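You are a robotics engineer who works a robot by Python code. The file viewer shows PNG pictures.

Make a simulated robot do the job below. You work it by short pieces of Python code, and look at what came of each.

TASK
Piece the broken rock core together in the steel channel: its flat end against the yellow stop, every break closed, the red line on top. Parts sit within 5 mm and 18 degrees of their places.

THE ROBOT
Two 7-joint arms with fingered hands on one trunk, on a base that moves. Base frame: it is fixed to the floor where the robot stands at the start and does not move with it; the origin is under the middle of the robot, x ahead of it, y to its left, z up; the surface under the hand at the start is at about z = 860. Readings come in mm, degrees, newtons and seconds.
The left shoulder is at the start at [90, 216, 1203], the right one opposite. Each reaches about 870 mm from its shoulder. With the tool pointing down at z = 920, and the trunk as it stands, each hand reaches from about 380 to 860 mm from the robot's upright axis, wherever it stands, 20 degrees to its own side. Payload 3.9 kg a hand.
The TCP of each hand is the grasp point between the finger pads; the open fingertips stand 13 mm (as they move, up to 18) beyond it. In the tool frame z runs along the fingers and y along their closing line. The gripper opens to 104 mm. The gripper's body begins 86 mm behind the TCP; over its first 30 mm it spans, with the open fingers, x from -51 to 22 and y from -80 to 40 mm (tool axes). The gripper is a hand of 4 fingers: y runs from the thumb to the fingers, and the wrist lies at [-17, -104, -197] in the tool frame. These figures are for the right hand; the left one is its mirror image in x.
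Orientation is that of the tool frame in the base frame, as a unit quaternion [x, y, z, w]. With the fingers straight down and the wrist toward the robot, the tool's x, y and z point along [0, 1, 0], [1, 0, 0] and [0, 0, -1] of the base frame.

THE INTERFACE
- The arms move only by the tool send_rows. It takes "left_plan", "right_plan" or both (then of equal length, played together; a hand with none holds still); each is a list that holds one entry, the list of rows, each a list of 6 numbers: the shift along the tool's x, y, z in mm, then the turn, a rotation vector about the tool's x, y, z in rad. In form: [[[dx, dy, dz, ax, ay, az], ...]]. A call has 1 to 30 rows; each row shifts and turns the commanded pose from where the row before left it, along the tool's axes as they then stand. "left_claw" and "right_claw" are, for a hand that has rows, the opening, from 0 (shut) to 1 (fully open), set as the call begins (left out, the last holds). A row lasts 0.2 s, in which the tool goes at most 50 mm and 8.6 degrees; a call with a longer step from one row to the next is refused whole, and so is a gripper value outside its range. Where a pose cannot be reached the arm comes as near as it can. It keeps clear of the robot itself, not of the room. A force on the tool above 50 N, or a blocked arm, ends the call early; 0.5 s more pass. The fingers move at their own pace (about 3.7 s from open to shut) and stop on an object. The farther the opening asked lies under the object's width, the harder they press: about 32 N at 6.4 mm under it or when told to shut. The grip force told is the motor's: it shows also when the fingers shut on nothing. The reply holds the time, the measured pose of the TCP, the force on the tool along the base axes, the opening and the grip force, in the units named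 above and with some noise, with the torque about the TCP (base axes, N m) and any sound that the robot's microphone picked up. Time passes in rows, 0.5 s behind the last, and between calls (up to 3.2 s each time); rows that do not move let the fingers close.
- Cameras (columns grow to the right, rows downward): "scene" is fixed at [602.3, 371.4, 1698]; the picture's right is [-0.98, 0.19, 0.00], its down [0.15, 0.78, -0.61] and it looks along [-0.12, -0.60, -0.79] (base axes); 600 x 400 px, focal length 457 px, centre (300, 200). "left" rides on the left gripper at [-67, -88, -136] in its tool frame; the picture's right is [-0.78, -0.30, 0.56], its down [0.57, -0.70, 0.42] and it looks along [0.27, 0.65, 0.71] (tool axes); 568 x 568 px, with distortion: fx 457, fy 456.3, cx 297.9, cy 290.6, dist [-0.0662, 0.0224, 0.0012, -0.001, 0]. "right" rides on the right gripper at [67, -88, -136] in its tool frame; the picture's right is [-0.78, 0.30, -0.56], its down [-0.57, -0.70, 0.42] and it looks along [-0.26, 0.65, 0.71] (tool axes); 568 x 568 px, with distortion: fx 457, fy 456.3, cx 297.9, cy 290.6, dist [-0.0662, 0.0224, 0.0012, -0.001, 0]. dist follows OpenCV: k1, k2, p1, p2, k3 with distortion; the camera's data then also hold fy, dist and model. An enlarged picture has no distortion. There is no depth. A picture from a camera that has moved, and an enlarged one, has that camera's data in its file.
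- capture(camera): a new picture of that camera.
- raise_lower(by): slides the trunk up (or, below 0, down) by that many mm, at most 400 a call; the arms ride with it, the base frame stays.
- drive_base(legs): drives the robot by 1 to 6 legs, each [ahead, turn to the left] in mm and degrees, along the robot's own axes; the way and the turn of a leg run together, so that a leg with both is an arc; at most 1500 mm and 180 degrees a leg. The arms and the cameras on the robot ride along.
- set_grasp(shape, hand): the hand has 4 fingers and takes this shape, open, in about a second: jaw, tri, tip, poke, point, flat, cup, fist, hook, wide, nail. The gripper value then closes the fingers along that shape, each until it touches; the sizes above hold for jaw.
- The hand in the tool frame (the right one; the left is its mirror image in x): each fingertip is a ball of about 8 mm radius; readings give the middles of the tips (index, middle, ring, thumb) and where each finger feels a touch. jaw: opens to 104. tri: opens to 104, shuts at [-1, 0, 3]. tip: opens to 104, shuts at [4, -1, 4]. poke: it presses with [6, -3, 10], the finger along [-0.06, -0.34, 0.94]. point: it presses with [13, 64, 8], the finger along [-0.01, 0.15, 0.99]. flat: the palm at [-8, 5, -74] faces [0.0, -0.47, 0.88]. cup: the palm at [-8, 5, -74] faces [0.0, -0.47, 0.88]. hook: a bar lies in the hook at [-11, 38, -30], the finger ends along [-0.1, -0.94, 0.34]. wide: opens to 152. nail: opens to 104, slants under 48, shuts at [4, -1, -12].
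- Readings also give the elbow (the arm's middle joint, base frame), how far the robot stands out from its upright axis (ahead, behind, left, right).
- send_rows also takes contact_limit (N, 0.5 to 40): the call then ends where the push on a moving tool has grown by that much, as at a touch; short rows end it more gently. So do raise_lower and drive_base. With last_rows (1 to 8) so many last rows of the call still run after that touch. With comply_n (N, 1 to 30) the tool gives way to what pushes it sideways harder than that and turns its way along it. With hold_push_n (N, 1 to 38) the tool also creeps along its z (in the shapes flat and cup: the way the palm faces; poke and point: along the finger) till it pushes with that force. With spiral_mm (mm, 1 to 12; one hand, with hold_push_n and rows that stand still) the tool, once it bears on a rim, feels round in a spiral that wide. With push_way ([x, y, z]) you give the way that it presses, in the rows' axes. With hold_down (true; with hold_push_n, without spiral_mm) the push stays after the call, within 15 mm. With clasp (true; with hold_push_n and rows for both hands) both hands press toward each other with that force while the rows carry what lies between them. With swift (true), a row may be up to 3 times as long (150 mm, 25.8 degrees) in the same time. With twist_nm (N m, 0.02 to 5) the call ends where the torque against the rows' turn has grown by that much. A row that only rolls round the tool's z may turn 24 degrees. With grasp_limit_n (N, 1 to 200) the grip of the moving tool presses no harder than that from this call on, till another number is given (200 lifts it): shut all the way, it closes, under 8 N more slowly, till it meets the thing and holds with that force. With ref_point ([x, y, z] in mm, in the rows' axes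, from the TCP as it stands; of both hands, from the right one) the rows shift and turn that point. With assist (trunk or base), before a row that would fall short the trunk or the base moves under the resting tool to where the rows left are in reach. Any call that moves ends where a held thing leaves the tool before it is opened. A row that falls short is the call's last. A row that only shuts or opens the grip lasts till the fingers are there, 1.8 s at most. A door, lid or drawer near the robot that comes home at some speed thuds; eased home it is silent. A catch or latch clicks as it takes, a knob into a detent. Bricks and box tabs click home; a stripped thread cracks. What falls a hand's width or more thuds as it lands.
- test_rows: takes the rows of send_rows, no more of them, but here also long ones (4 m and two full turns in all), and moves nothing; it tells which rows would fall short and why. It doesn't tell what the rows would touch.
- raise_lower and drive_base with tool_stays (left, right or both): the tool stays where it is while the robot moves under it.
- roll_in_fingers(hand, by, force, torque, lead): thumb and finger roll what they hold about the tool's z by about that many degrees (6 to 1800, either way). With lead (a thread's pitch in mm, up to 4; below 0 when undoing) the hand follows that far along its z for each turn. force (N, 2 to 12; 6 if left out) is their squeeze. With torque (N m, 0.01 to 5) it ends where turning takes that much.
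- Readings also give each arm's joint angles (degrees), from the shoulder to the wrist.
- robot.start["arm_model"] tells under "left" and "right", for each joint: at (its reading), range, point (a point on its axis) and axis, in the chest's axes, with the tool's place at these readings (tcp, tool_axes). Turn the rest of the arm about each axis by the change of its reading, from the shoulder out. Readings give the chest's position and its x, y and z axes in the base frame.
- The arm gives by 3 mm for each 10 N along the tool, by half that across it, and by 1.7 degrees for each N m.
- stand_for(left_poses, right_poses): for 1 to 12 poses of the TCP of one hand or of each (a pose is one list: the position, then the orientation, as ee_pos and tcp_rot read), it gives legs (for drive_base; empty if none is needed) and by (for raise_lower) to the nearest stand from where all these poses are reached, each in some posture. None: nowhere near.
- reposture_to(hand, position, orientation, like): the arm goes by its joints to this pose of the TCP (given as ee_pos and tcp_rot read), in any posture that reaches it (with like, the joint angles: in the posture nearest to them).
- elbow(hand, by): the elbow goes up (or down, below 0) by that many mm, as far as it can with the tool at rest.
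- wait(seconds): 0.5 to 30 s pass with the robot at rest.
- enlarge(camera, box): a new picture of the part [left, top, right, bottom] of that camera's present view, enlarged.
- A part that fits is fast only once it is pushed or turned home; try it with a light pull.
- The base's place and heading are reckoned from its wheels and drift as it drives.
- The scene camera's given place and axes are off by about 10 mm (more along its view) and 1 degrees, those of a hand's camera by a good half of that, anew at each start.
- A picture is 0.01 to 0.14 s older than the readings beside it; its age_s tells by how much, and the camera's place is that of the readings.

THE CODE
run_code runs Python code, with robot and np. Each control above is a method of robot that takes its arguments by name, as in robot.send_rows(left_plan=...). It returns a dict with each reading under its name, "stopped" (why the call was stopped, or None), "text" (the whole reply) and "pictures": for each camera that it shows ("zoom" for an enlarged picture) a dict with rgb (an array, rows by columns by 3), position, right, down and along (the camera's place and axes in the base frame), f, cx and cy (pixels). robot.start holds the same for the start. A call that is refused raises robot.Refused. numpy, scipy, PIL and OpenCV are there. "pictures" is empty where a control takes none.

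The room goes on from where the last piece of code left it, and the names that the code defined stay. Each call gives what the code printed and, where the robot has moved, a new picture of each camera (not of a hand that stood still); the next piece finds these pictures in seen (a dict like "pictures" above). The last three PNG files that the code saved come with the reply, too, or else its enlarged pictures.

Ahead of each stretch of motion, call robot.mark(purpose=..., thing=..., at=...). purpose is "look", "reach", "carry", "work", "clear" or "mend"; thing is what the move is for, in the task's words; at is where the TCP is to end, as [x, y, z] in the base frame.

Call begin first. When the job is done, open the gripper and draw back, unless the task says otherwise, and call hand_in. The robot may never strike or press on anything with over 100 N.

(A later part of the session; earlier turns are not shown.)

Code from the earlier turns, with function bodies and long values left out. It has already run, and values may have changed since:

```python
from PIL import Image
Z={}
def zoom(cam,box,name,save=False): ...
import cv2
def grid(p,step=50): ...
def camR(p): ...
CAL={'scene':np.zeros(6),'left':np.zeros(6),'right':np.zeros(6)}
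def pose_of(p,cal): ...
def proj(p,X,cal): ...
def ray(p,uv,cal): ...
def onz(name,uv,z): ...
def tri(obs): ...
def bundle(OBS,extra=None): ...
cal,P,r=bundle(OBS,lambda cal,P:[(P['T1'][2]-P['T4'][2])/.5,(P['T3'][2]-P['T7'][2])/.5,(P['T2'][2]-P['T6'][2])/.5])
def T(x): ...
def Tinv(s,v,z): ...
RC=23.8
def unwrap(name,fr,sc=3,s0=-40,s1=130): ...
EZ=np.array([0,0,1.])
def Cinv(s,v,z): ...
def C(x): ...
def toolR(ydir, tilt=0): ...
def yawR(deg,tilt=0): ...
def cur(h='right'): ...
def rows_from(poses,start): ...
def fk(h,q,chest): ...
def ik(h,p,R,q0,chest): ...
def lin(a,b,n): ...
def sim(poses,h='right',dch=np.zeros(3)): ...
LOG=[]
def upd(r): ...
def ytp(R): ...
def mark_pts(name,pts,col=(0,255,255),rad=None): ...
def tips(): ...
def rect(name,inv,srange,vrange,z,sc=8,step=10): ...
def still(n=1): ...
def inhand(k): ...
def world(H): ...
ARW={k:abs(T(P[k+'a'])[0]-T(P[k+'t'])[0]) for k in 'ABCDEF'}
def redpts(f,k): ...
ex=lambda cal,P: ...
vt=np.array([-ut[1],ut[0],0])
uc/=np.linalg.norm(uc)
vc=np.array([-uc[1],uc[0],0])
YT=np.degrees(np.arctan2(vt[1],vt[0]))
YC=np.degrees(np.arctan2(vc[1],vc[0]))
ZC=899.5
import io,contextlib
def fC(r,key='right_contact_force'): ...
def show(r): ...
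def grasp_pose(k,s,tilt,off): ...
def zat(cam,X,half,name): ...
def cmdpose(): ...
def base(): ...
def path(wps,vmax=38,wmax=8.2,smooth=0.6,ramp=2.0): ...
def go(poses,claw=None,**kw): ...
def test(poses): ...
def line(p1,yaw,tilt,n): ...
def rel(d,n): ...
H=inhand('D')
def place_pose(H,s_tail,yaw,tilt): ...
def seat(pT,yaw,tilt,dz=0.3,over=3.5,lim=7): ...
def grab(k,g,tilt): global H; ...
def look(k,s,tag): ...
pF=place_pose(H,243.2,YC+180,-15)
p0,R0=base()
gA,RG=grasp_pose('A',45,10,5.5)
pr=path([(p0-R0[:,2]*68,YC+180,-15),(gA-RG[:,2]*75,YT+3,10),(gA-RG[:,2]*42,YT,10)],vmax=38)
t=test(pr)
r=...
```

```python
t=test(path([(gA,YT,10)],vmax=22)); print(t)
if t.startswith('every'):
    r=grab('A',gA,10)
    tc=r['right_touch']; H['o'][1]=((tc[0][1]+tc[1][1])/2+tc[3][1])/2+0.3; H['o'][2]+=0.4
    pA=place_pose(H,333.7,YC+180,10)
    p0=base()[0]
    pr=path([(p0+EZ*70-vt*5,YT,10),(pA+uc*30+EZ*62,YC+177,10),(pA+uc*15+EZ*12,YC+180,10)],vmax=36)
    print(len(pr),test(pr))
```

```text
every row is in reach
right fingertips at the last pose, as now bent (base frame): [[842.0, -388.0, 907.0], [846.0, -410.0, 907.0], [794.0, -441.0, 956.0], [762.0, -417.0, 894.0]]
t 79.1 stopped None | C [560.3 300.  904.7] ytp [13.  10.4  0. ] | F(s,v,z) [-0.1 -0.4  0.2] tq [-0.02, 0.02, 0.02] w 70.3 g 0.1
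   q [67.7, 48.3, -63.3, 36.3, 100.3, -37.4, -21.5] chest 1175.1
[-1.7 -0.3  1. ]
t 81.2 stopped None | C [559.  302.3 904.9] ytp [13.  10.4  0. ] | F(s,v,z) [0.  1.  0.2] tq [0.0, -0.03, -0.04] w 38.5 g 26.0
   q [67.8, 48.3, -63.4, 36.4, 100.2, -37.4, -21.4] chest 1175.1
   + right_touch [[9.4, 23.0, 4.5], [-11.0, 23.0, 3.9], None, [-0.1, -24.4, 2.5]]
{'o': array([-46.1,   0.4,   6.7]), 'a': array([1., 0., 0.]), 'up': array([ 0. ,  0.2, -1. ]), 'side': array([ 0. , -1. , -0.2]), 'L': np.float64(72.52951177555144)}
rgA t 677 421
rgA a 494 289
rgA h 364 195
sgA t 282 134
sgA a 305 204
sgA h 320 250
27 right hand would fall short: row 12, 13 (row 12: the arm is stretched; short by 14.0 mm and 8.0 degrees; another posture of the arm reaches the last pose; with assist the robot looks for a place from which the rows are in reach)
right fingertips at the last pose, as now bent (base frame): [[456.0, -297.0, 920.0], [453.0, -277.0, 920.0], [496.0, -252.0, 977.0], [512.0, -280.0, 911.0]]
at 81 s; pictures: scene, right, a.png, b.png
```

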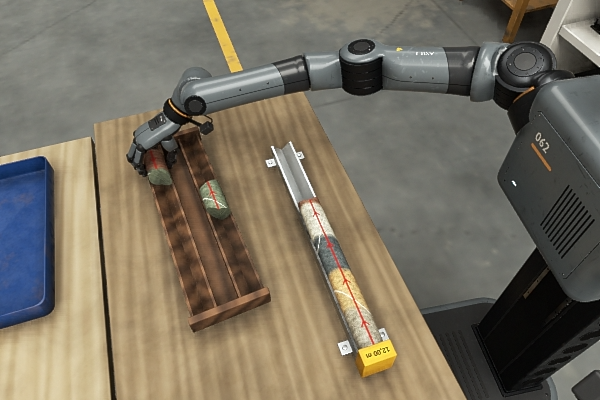

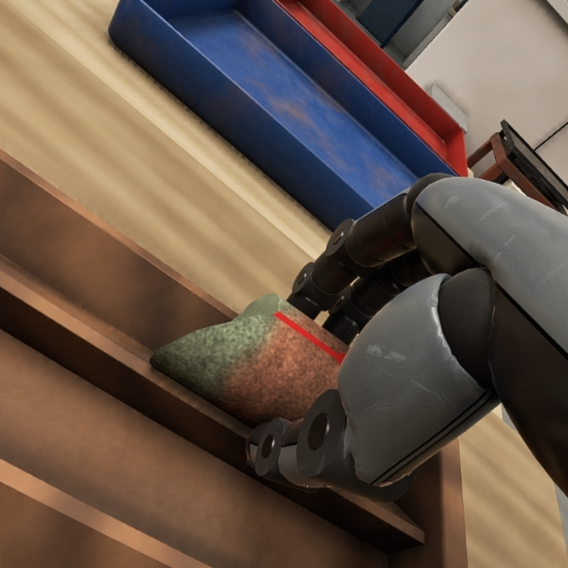

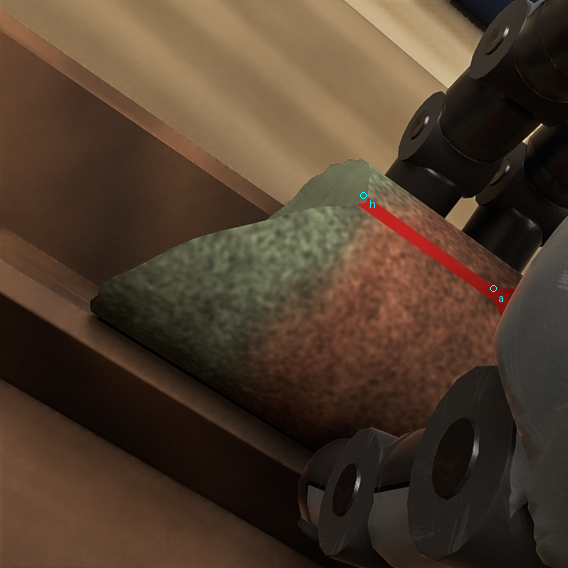

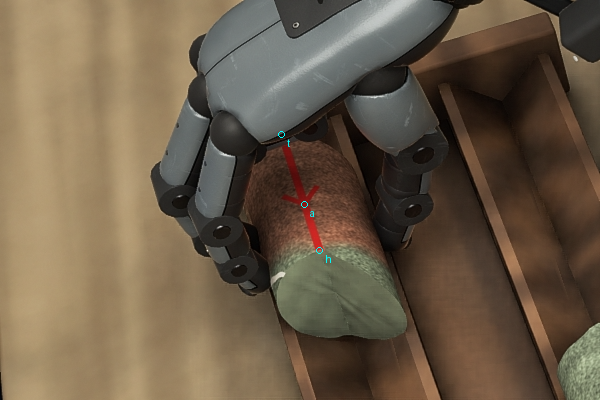

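```python
a=p0+EZ*70-vt*5; b=pA+uc*30+EZ*62
pr=path([(a,YT,10),(a+(b-a)*0.72,95,3),(b,YC+177,7),(pA+uc*15+EZ*12,YC+180,10)],vmax=36)
t=test(pr); print(len(pr),t)
print(test(pr[::2]+[(pA-uc*3,yawR(YC+180,10))]))
if t.startswith('every'):
    robot.mark(purpose='carry',thing='red core piece',at=pA.tolist())
    r=go(pr); print(C(world(H)['o']))
    look('A',333.7,'h')
```

```text
27 every row is in reach
right fingertips at the last pose, as now bent (base frame): [[456.0, -297.0, 920.0], [453.0, -277.0, 920.0], [496.0, -252.0, 977.0], [511.0, -280.0, 911.0]]
every row is in reach
right fingertips at the last pose, as now bent (base frame): [[454.0, -279.0, 908.0], [451.0, -259.0, 908.0], [493.0, -234.0, 965.0], [509.0, -262.0, 899.0]]
t 87.1 stopped None | C [391.9   2.1 918.9] ytp [187.8  10.1  -0. ] | F(s,v,z) [ 0.  -0.6 -2.3] tq [0.0, -0.01, 0.06] w 36.7 g 26.0
   q [82.4, 60.1, -89.8, 86.6, 123.7, -112.6, -145.0] chest 1177.2
   + right_touch [[9.3, 23.4, 4.4], [-11.1, 22.7, 5.3], None, [1.3, -24.6, 3.2]]
[345.7   1.1 911.8]
rhA t 666 436
rhA a 482 306
rhA h 351 213
rhA J 662 487
shA t 309 166
shA a 276 92
shA h 256 46
at 87 s; pictures: scene, right, a.png, b.png
```

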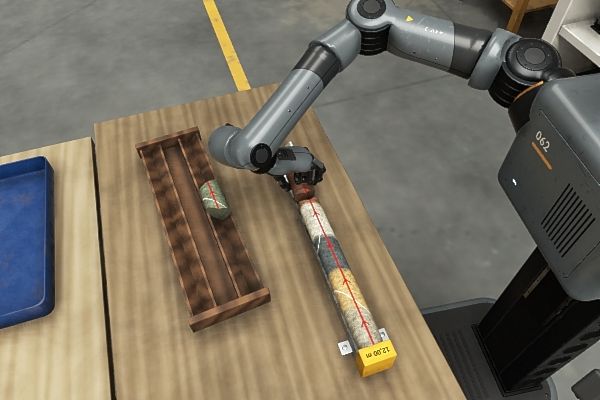

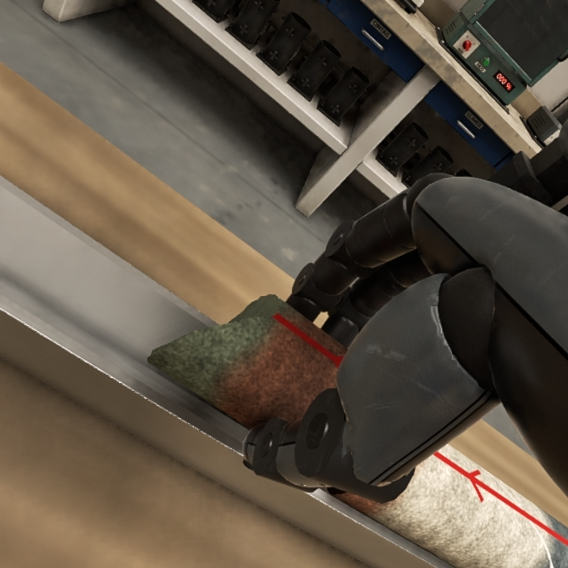

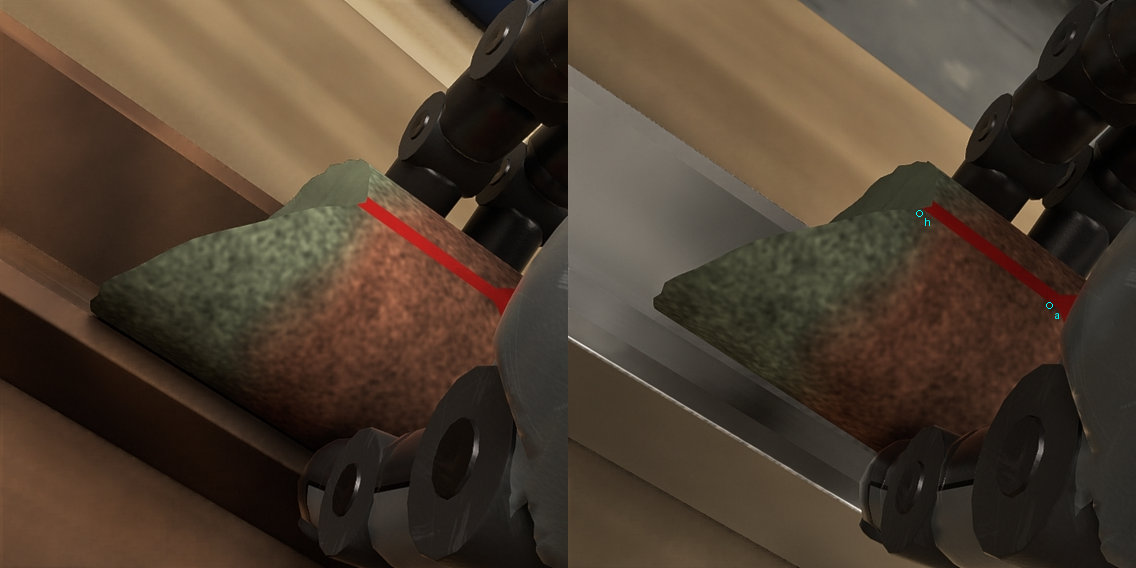

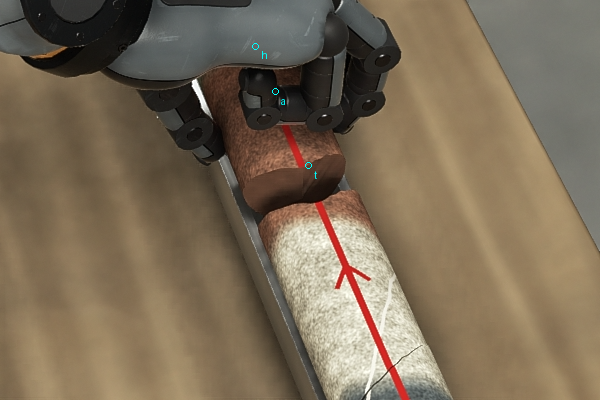

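```python
zat('scene',Cinv(355,0,912),30,'s15')
Image.fromarray(np.hstack([rect('s15',Cinv,(310,410),(-45,45),z,6) for z in (935.6,911.8)])).save('a.png')
print(C(base()[0]),ytp(base()[1]),C(cur()[0]))
print(C(onz('rhA',(361,207),935.6)),C(onz('rhA',(490,298),935.6)),C(onz('shA',(303,169),935.6)),C(onz('shA',(285,127),935.6)))
zoom('right',[400,400,568,568],'r15'); Image.fromarray(mark_pts('r15',{'Fa':Cinv(243.2+ARW['F'],0,ZC+RC)})).save('b.png')
```

```text
[394.9   0.5 919. ] (np.float64(187.74385584806072), np.float64(9.999765778758553), np.float64(-0.060118923962722705)) [391.9   2.1 918.9]
[417.   -1.7 935.6] [388.8  -1.9 935.6] [344.9   3.9 935.6] [369.6   3.6 935.6]
r15 Fa 235 274
at 87 s; pictures: scene, a.png, b.png
```

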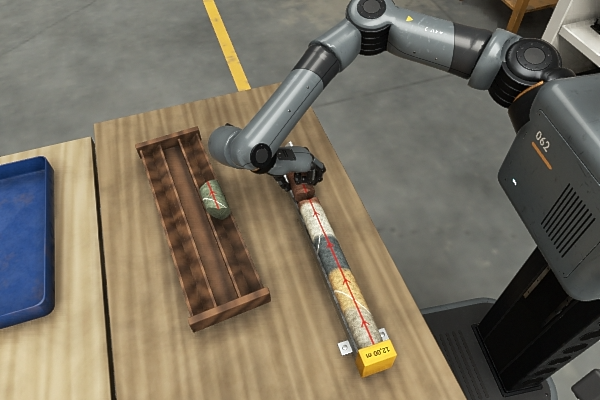

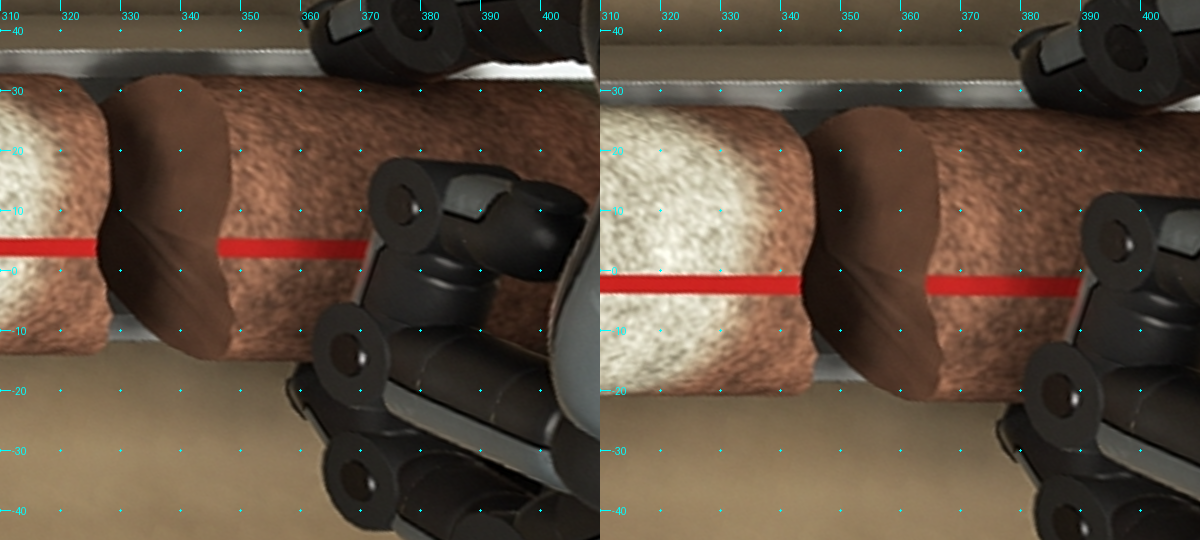

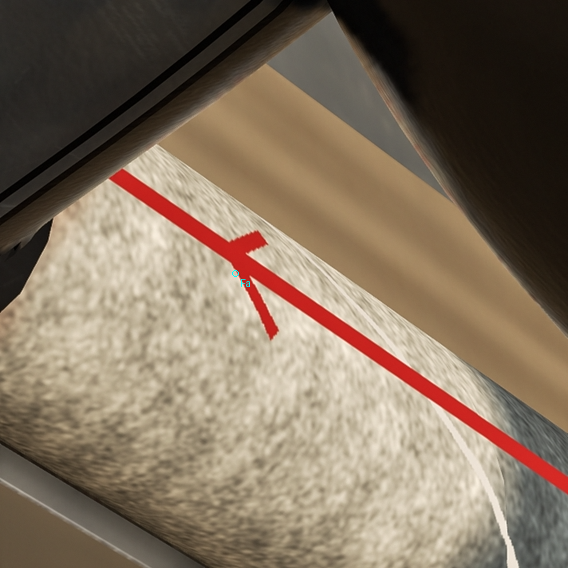

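```python
pA=place_pose(H,333.7,YC+180,8)-vc*1.5
r=seat(pA,YC+180,8,dz=-0.5); print(C(world(H)['o']))
look('A',333.7,'e')
```

```text
t 90.0 stopped stopped in row 11 (right hand): the force on the tool changed by as much as was asked; the commanded pose now lies on the row's line, as far along as the tool got | C [380.5  -0.8 907.6] ytp [187.8   7.9  -0.4] | F(s,v,z) [ 4.1 -1.5 -3.3] tq [-0.04, 0.0, 0.01] w 36.7 g 26.0
   q [81.3, 60.4, -89.2, 89.5, 122.4, -109.3, -143.4] chest 1177.2
   + right_touch [[8.5, 23.2, 3.5], [-11.0, 22.8, 5.1], None, [0.7, -25.2, 3.5]]
   + stopped in row 11 (right hand) the force on the tool changed by as much as was asked; the commanded pose now lies on the row's line, as far along as the tool got
[334.3  -1.5 900.8]
reA t 680 428
reA a 496 297
reA h 365 204
reA J 678 444
seA t 325 199
seA a 292 125
seA h 272 79
at 90 s; pictures: scene, right, a.png, b.png
```

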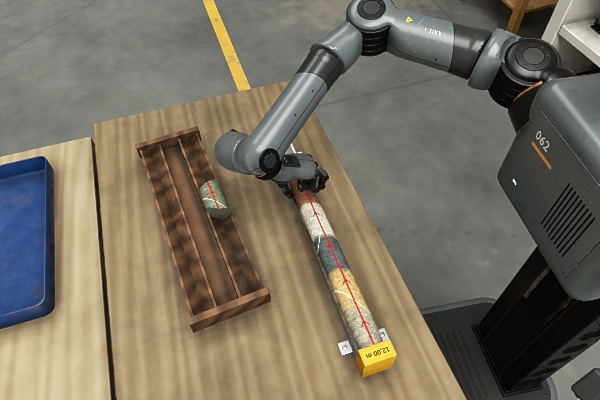

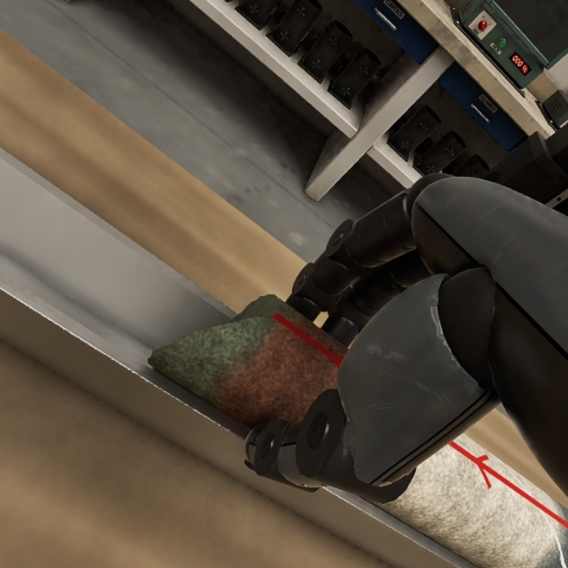

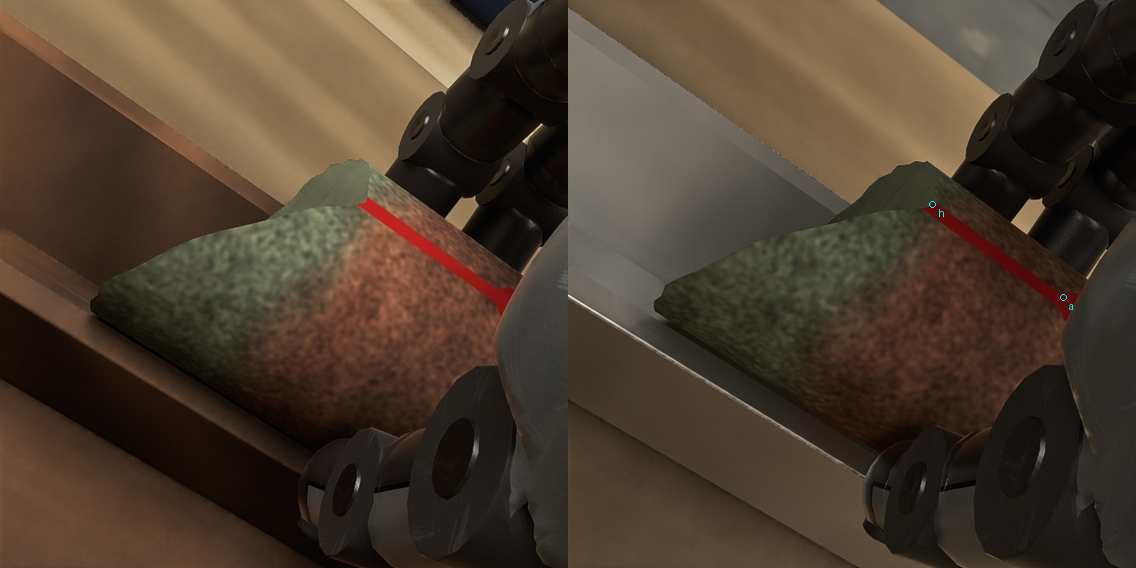

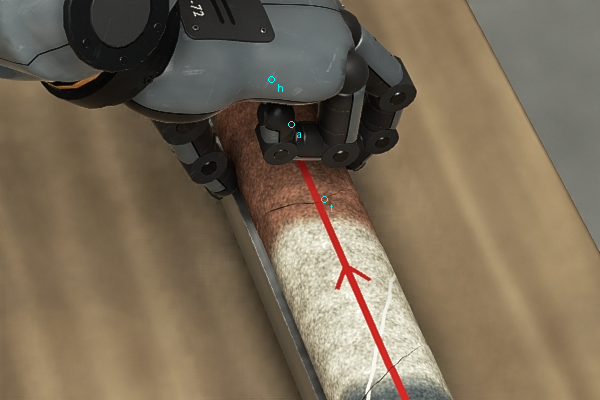

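```python
gE,RG=grasp_pose('E',51,0,4.5)
robot.mark(purpose='clear',thing='red core piece',at=(cur()[0]+EZ*60).tolist())
r=upd(robot.send_rows(right_plan=still(1),right_claw=0.66)); show(r)
p0,R0=base()
a=p0+EZ*66+vc*4; b=gE+EZ*70
pr=path([(a,YC+180,5),(a+(b-a)*0.4,100,0),(b,YT+3,0),(gE+EZ*42,YT,0)],vmax=38)
t=test(pr); print(len(pr),t)
if t.startswith('every'):
    robot.mark(purpose='reach',thing='green core piece',at=gE.tolist())
    r=go(pr); print(cur()[0]-pr[-1][0])
zat('scene',Cinv(340,0,ZC),45,'s16'); zat('right',P['Ea'],150,'r16')
Image.fromarray(mark_pts('s16',{'3':Cinv(243.2,0,ZC+RC),'4':Cinv(333.7,0,ZC+RC),'5':Cinv(406.2,0,ZC+RC)})).save('b.png')
Image.fromarray(mark_pts('r16',{k:P[k] for k in ('Et','Ea','Eh')})).save('a.png')
```

```text
t 91.6 stopped None | C [379.4  -0.5 906. ] ytp [187.8   7.9  -0.3] | F(s,v,z) [ 1.2 -0.9 -0.5] tq [0.04, -0.02, -0.04] w 69.1 g 0.0
   q [81.2, 60.3, -89.1, 89.4, 122.4, -109.2, -143.4] chest 1178.3
26 every row is in reach
right fingertips at the last pose, as now bent (base frame): [[717.0, -269.0, 941.0], [722.0, -290.0, 941.0], [678.0, -319.0, 999.0], [636.0, -298.0, 942.0]]
t 98.0 stopped None | C [425.9 193.6 944.5] ytp [12.9  0.1  0.1] | F(s,v,z) [-0.5  0.1  0.2] tq [0.02, 0.0, -0.02] w 68.6 g 0.1
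   q [102.7, 72.3, -122.5, 97.2, 82.7, -24.3, 41.0] chest 1178.0
[-0.7 -0.8 -0.3]
s16 3 374 329
s16 4 309 181
s16 5 261 74
r16 Et 91 151
r16 Ea 286 281
r16 Eh 385 346
at 98 s; pictures: scene, right, b.png, a.png
```

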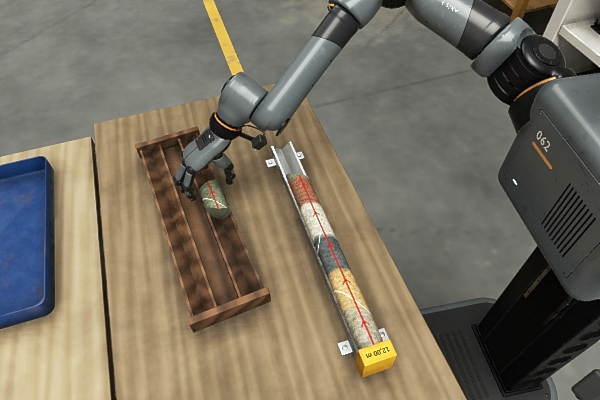

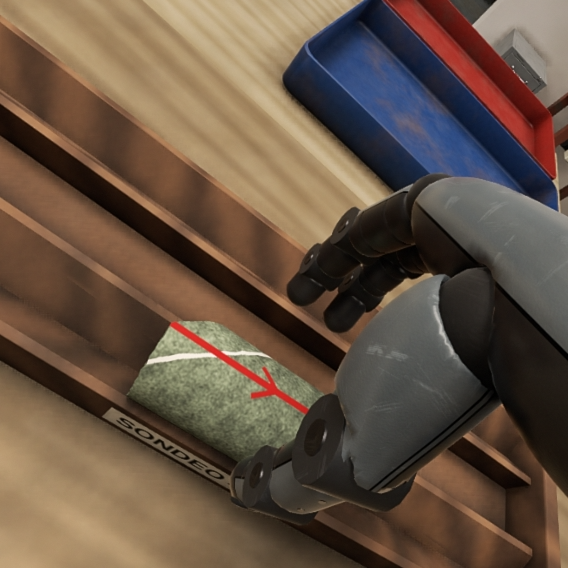

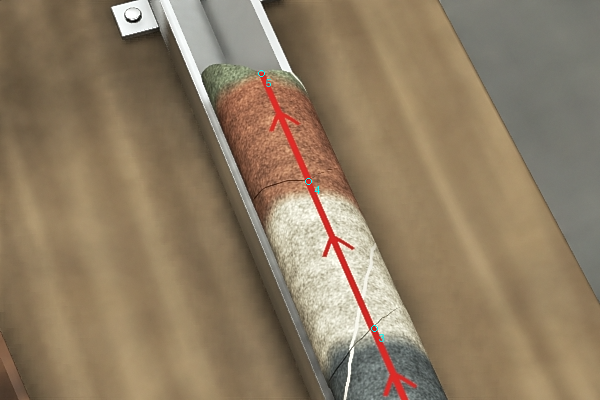

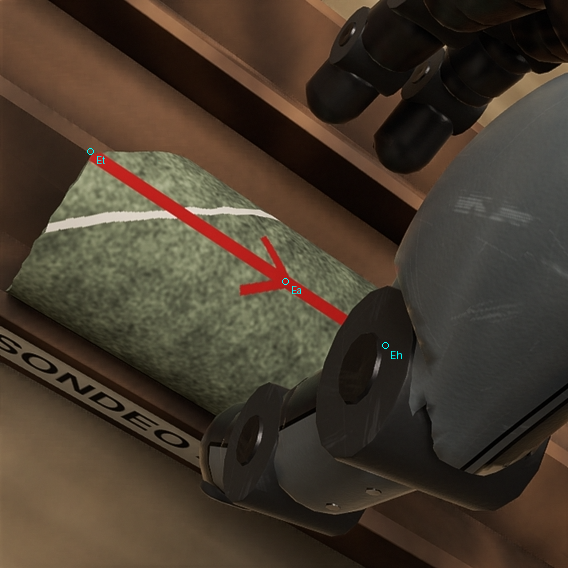

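```python
r=grab('E',gE,0)
tc=r['right_touch']; H['o'][1]=((tc[0][1]+tc[1][1])/2+tc[3][1])/2; H['o'][2]+=0.3
pE=place_pose(H,406.2,YC,0)
p0=base()[0]
pr=path([(p0+EZ*55,YT,0),(pE+uc*28+EZ*58,YC,0),(pE+uc*14+EZ*12,YC,0)],vmax=32)
print(len(pr),test(pr+[(pE-uc*3,yawR(YC,0))]))
```

```text
t 99.2 stopped None | C [425.8 194.9 903.6] ytp [12.8  0.   0.2] | F(s,v,z) [-0.3 -0.6 -0.3] tq [0.0, 0.0, -0.01] w 68.6 g 0.1
   q [97.1, 70.0, -122.4, 95.2, 74.5, -20.4, 47.7] chest 1178.0
[ 0.5 -0.5  0.8]
t 101.1 stopped None | C [425.7 194.9 903.4] ytp [12.8  0.1  0.2] | F(s,v,z) [-0.3  0.5  0.1] tq [0.0, 0.01, -0.03] w 38.7 g 26.1
   q [97.0, 70.0, -122.4, 95.2, 74.4, -20.4, 47.8] chest 1178.0
   + right_touch [[8.5, 23.1, 4.0], [-11.0, 23.2, 3.6], None, [0.3, -23.8, 3.1]]
{'o': array([51.4,  1.1,  5.3]), 'a': array([-1., -0., -0.]), 'up': array([ 0.,  0., -1.]), 'side': array([-0.,  1.,  0.]), 'L': np.float64(82.31364493547676)}
rgE t 235 110
rgE a 496 295
rgE h 624 386
sgE t 343 300
sgE a 303 202
sgE h 282 150
12 every row is in reach
right fingertips at the last pose, as now bent (base frame): [[517.0, -331.0, 901.0], [520.0, -351.0, 901.0], [487.0, -374.0, 964.0], [462.0, -348.0, 902.0]]
at 101 s; pictures: scene, right, a.png, b.png
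```

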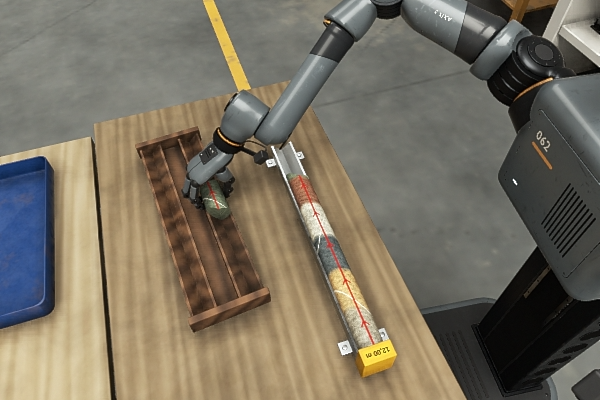

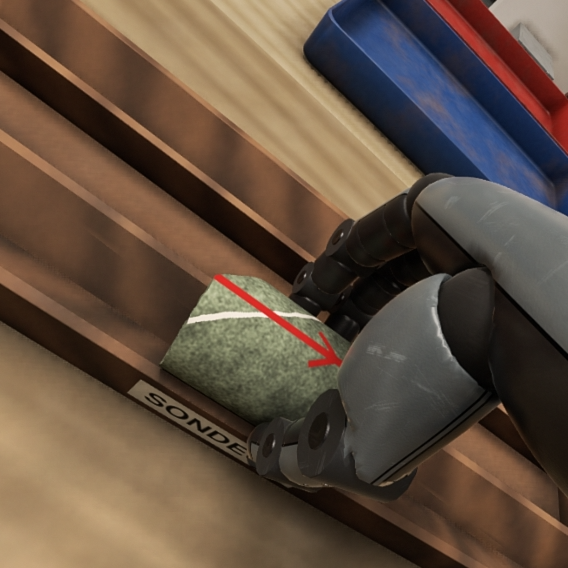

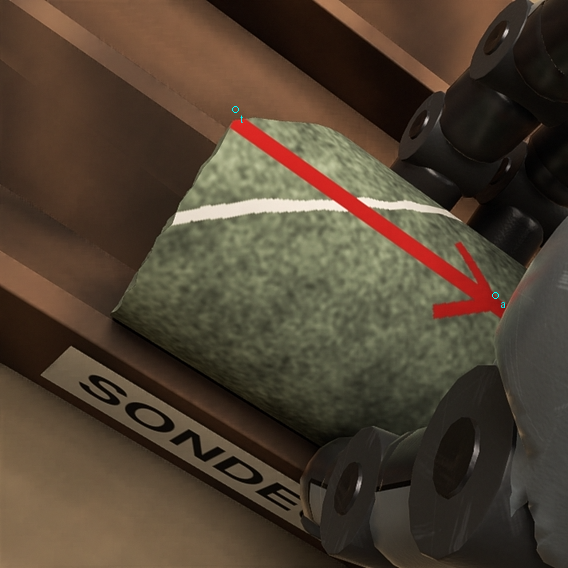

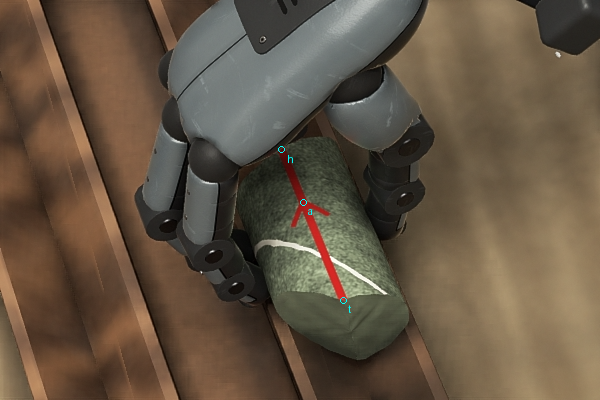

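```python
pr=path([(p0+EZ*55,YT,0),(pE+uc*32+EZ*62,YC,0),(pE+uc*14+EZ*12,YC,0)],vmax=32)
robot.mark(purpose='carry',thing='green core piece',at=pE.tolist())
r=go(pr); print(C(world(H)['o']),C(base()[0]))
look('E',406.2,'h')
```

```text
t 104.0 stopped None | C [473.6   1.  917.9] ytp [7.7 0.  0. ] | F(s,v,z) [-1.1  0.2 -3.1] tq [-0.03, -0.03, -0.03] w 37.4 g 25.9
   q [96.6, 111.7, -126.0, 131.5, 50.1, -28.6, 52.6] chest 1176.0
   + right_touch [[9.0, 23.4, 3.5], [-11.4, 22.5, 3.5], None, [0.4, -24.6, 2.7]]
[422.1   0.6 912.3] [471.7   0.7 916.9]
rhE t 227 128
rhE a 488 311
rhE h 617 402
rhE J 108 109
shE t 304 155
shE a 268 74
shE h 249 30
at 104 s; pictures: scene, right, a.png, b.png
```

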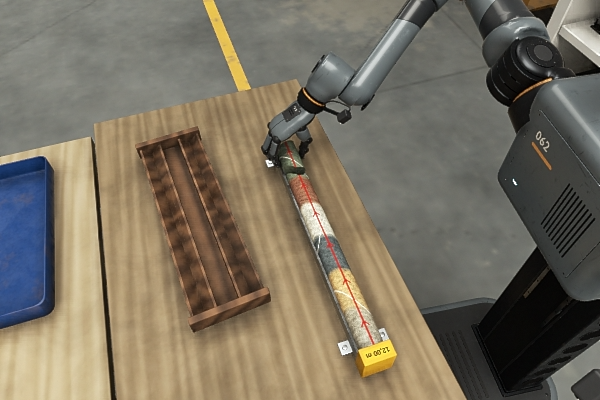

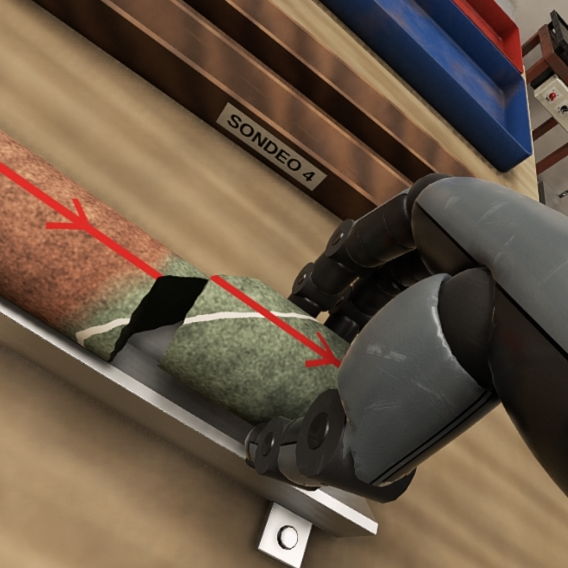

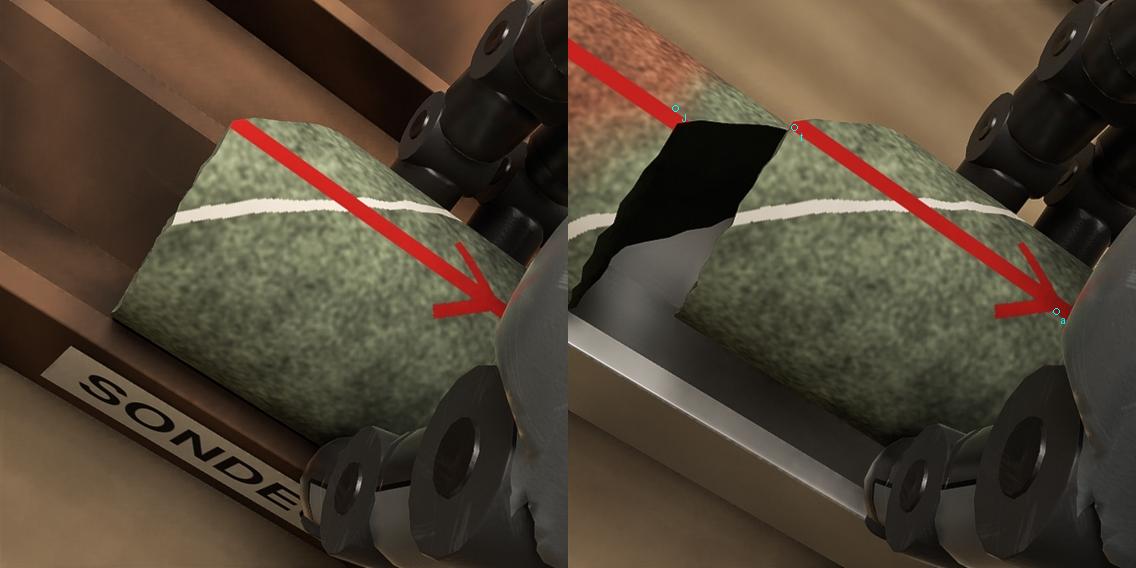

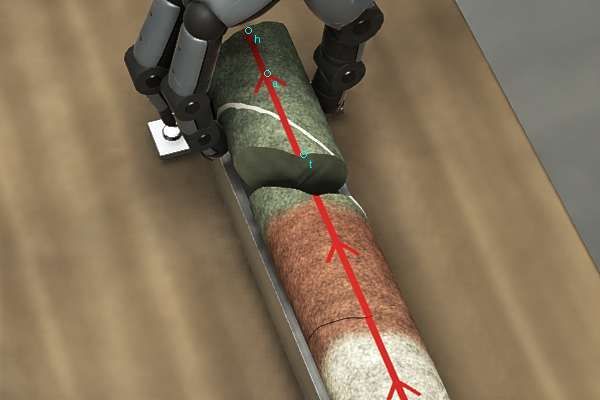

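```python
r=seat(pE-vc*1.0,YC,0,dz=-1.2,over=4,lim=8); print(C(world(H)['o']))
look('E',406.2,'e')
```

```text
t 106.4 stopped None | C [457.7   0.8 903.8] ytp [7.7 0.  0. ] | F(s,v,z) [ 4.5 -0.7 -4.5] tq [0.01, -0.01, 0.0] w 36.7 g 25.9
   q [94.1, 109.4, -126.8, 132.2, 41.4, -27.8, 61.3] chest 1177.0
   + right_touch [[9.1, 23.5, 4.2], [-11.0, 23.0, 4.4], None, [-0.8, -24.5, 3.2]]
[406.2   0.4 898.2]
reE t 234 118
reE a 496 302
reE h 625 393
reE J 237 117
seE t 316 200
seE a 280 118
seE h 260 74
at 106 s; pictures: scene, right, a.png, b.png
```

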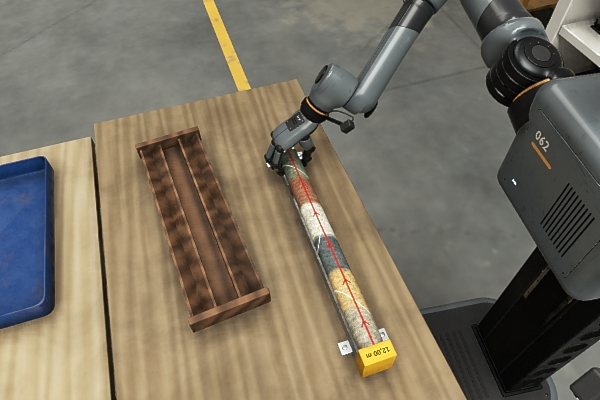

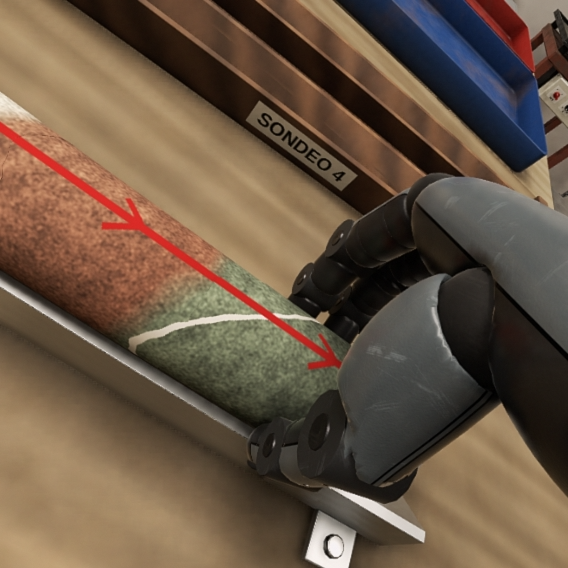

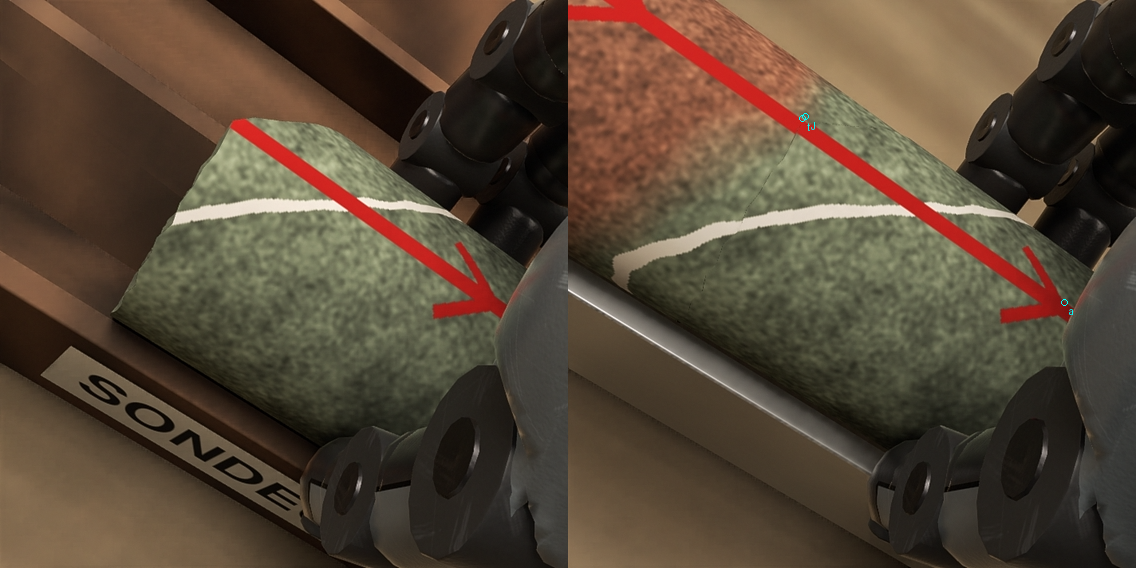

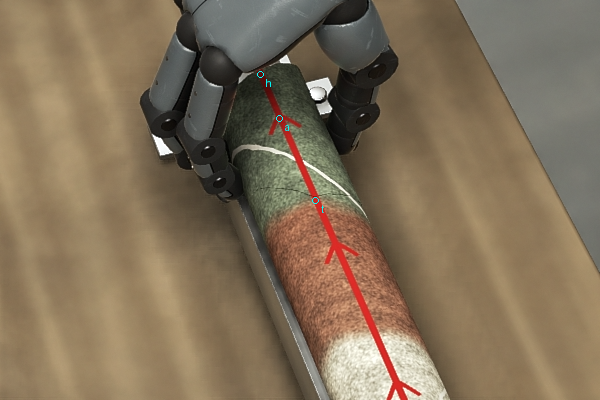

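```python
end=cur()[0]+EZ*150+uc*30+vc*20
robot.mark(purpose='clear',thing='green core piece',at=end.tolist())
r=upd(robot.send_rows(right_plan=still(1),right_claw=0.66)); show(r)
p0=base()[0]
pr=path([(p0+EZ*70,YC,0),(end,YC,0)],vmax=34)
t=test(pr); print(t)
if t.startswith('every'): r=go(pr,claw=1.0)
js=[0,74.6,169.8,243.2,333.7,406.2,488.5]
ims=[]
for i,s in enumerate((45,175,300,440)):
    zat('scene',Cinv(s,0,ZC+10),42,'sf%d'%i)
    with contextlib.redirect_stdout(io.StringIO()): ims.append(mark_pts('sf%d'%i,{str(j):Cinv(x,0,ZC+RC) for j,x in enumerate(js)}))
Image.fromarray(np.vstack([np.hstack(ims[:2]),np.hstack(ims[2:])])).save('b.png')
# lateral place of the red line along the core
for i,ss in enumerate(((15,65,90),(115,155,185,230),(260,320,350),(395,420,475))):
    p=Z['sf%d'%i]
    for s in ss:
        v=np.arange(-8,8,.1); uv=proj(p,np.array([Cinv(s,x,ZC+RC) for x in v]),CAL['scene']).astype(np.float32)
        c=cv2.remap(p['rgb'],uv[None,:,0],uv[None,:,1],cv2.INTER_LINEAR)[0].astype(float); m=(c[:,0]>3.2*c[:,1])
        print(s,round(float(np.degrees(np.arcsin(v[m].mean()/RC))),1) if m.any() else None,end=' | ')
print(); print({k for l in LOG for k in l if 'sound' in k.lower() or 'heard' in k.lower()})
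```

```text
t 108.7 stopped None | C [456.1  -2.  905.3] ytp [ 7.9  0.1 -0.1] | F(s,v,z) [ 1.   0.5 -1. ] tq [0.0, 0.06, -0.01] w 69.1 g 0.0
   q [94.0, 109.6, -126.6, 132.2, 41.6, -27.7, 60.9] chest 1176.0
every row is in reach
right fingertips at the last pose, as now bent (base frame): [[555.0, -357.0, 1050.0], [558.0, -379.0, 1050.0], [511.0, -404.0, 1109.0], [472.0, -379.0, 1051.0]]
t 110.4 stopped None | C [ 488.8   20.8 1053.7] ytp [7.9 0.  0. ] | F(s,v,z) [ 0.9 -0.5 -0.3] tq [-0.01, -0.02, -0.05] w 103.9 g 0.0
   q [106.3, 116.6, -107.5, 129.5, 84.7, -48.3, 29.4] chest 1176.0
15 1.1 | 65 1.1 | 90 1.1 | 115 1.2 | 155 1.1 | 185 1.3 | 230 1.3 | 260 1.7 | 320 1.3 | 350 1.4 | 395 1.4 | 420 1.2 | 475 1.3 | 
set()
at 110 s; pictures: scene, right, b.png
```

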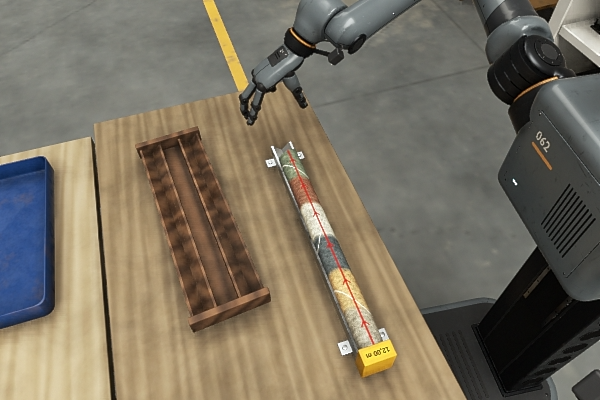

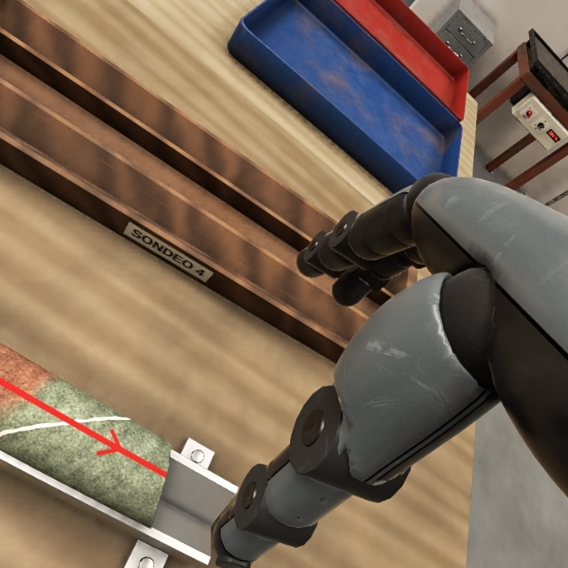

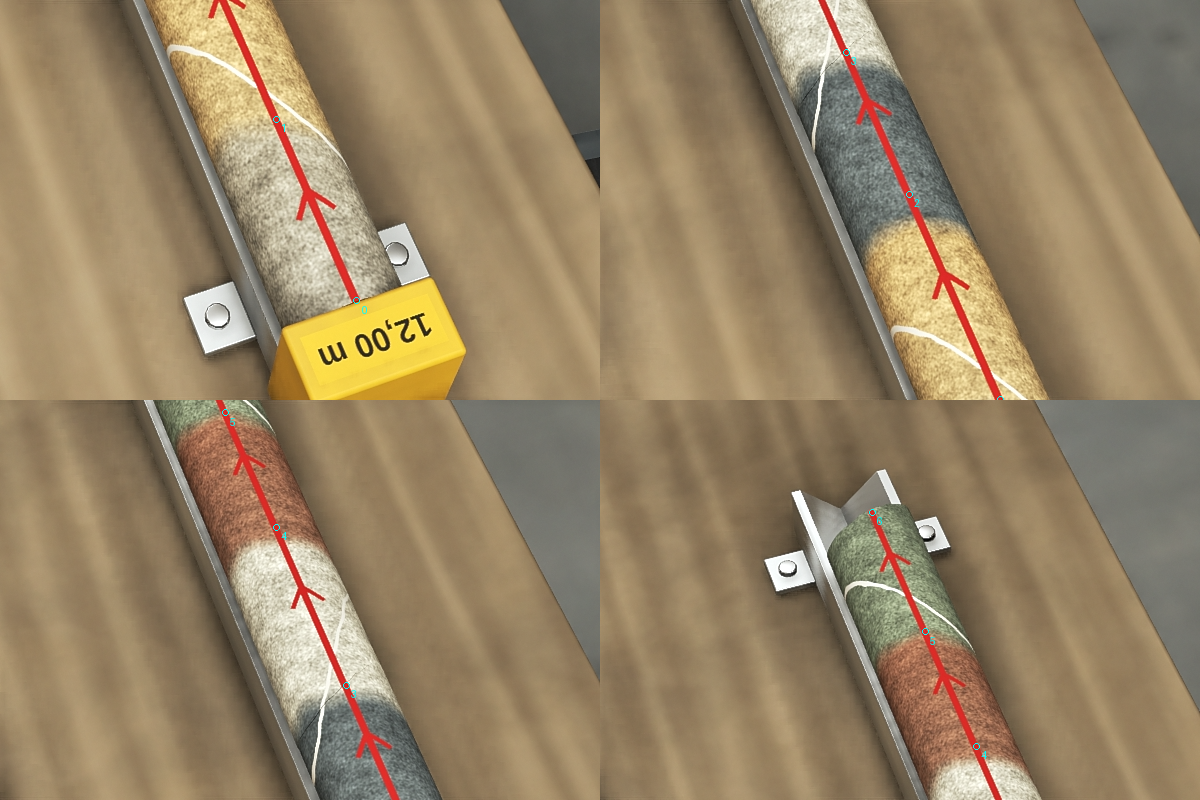

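Request:
hand_in()

```text
Handed in.
```

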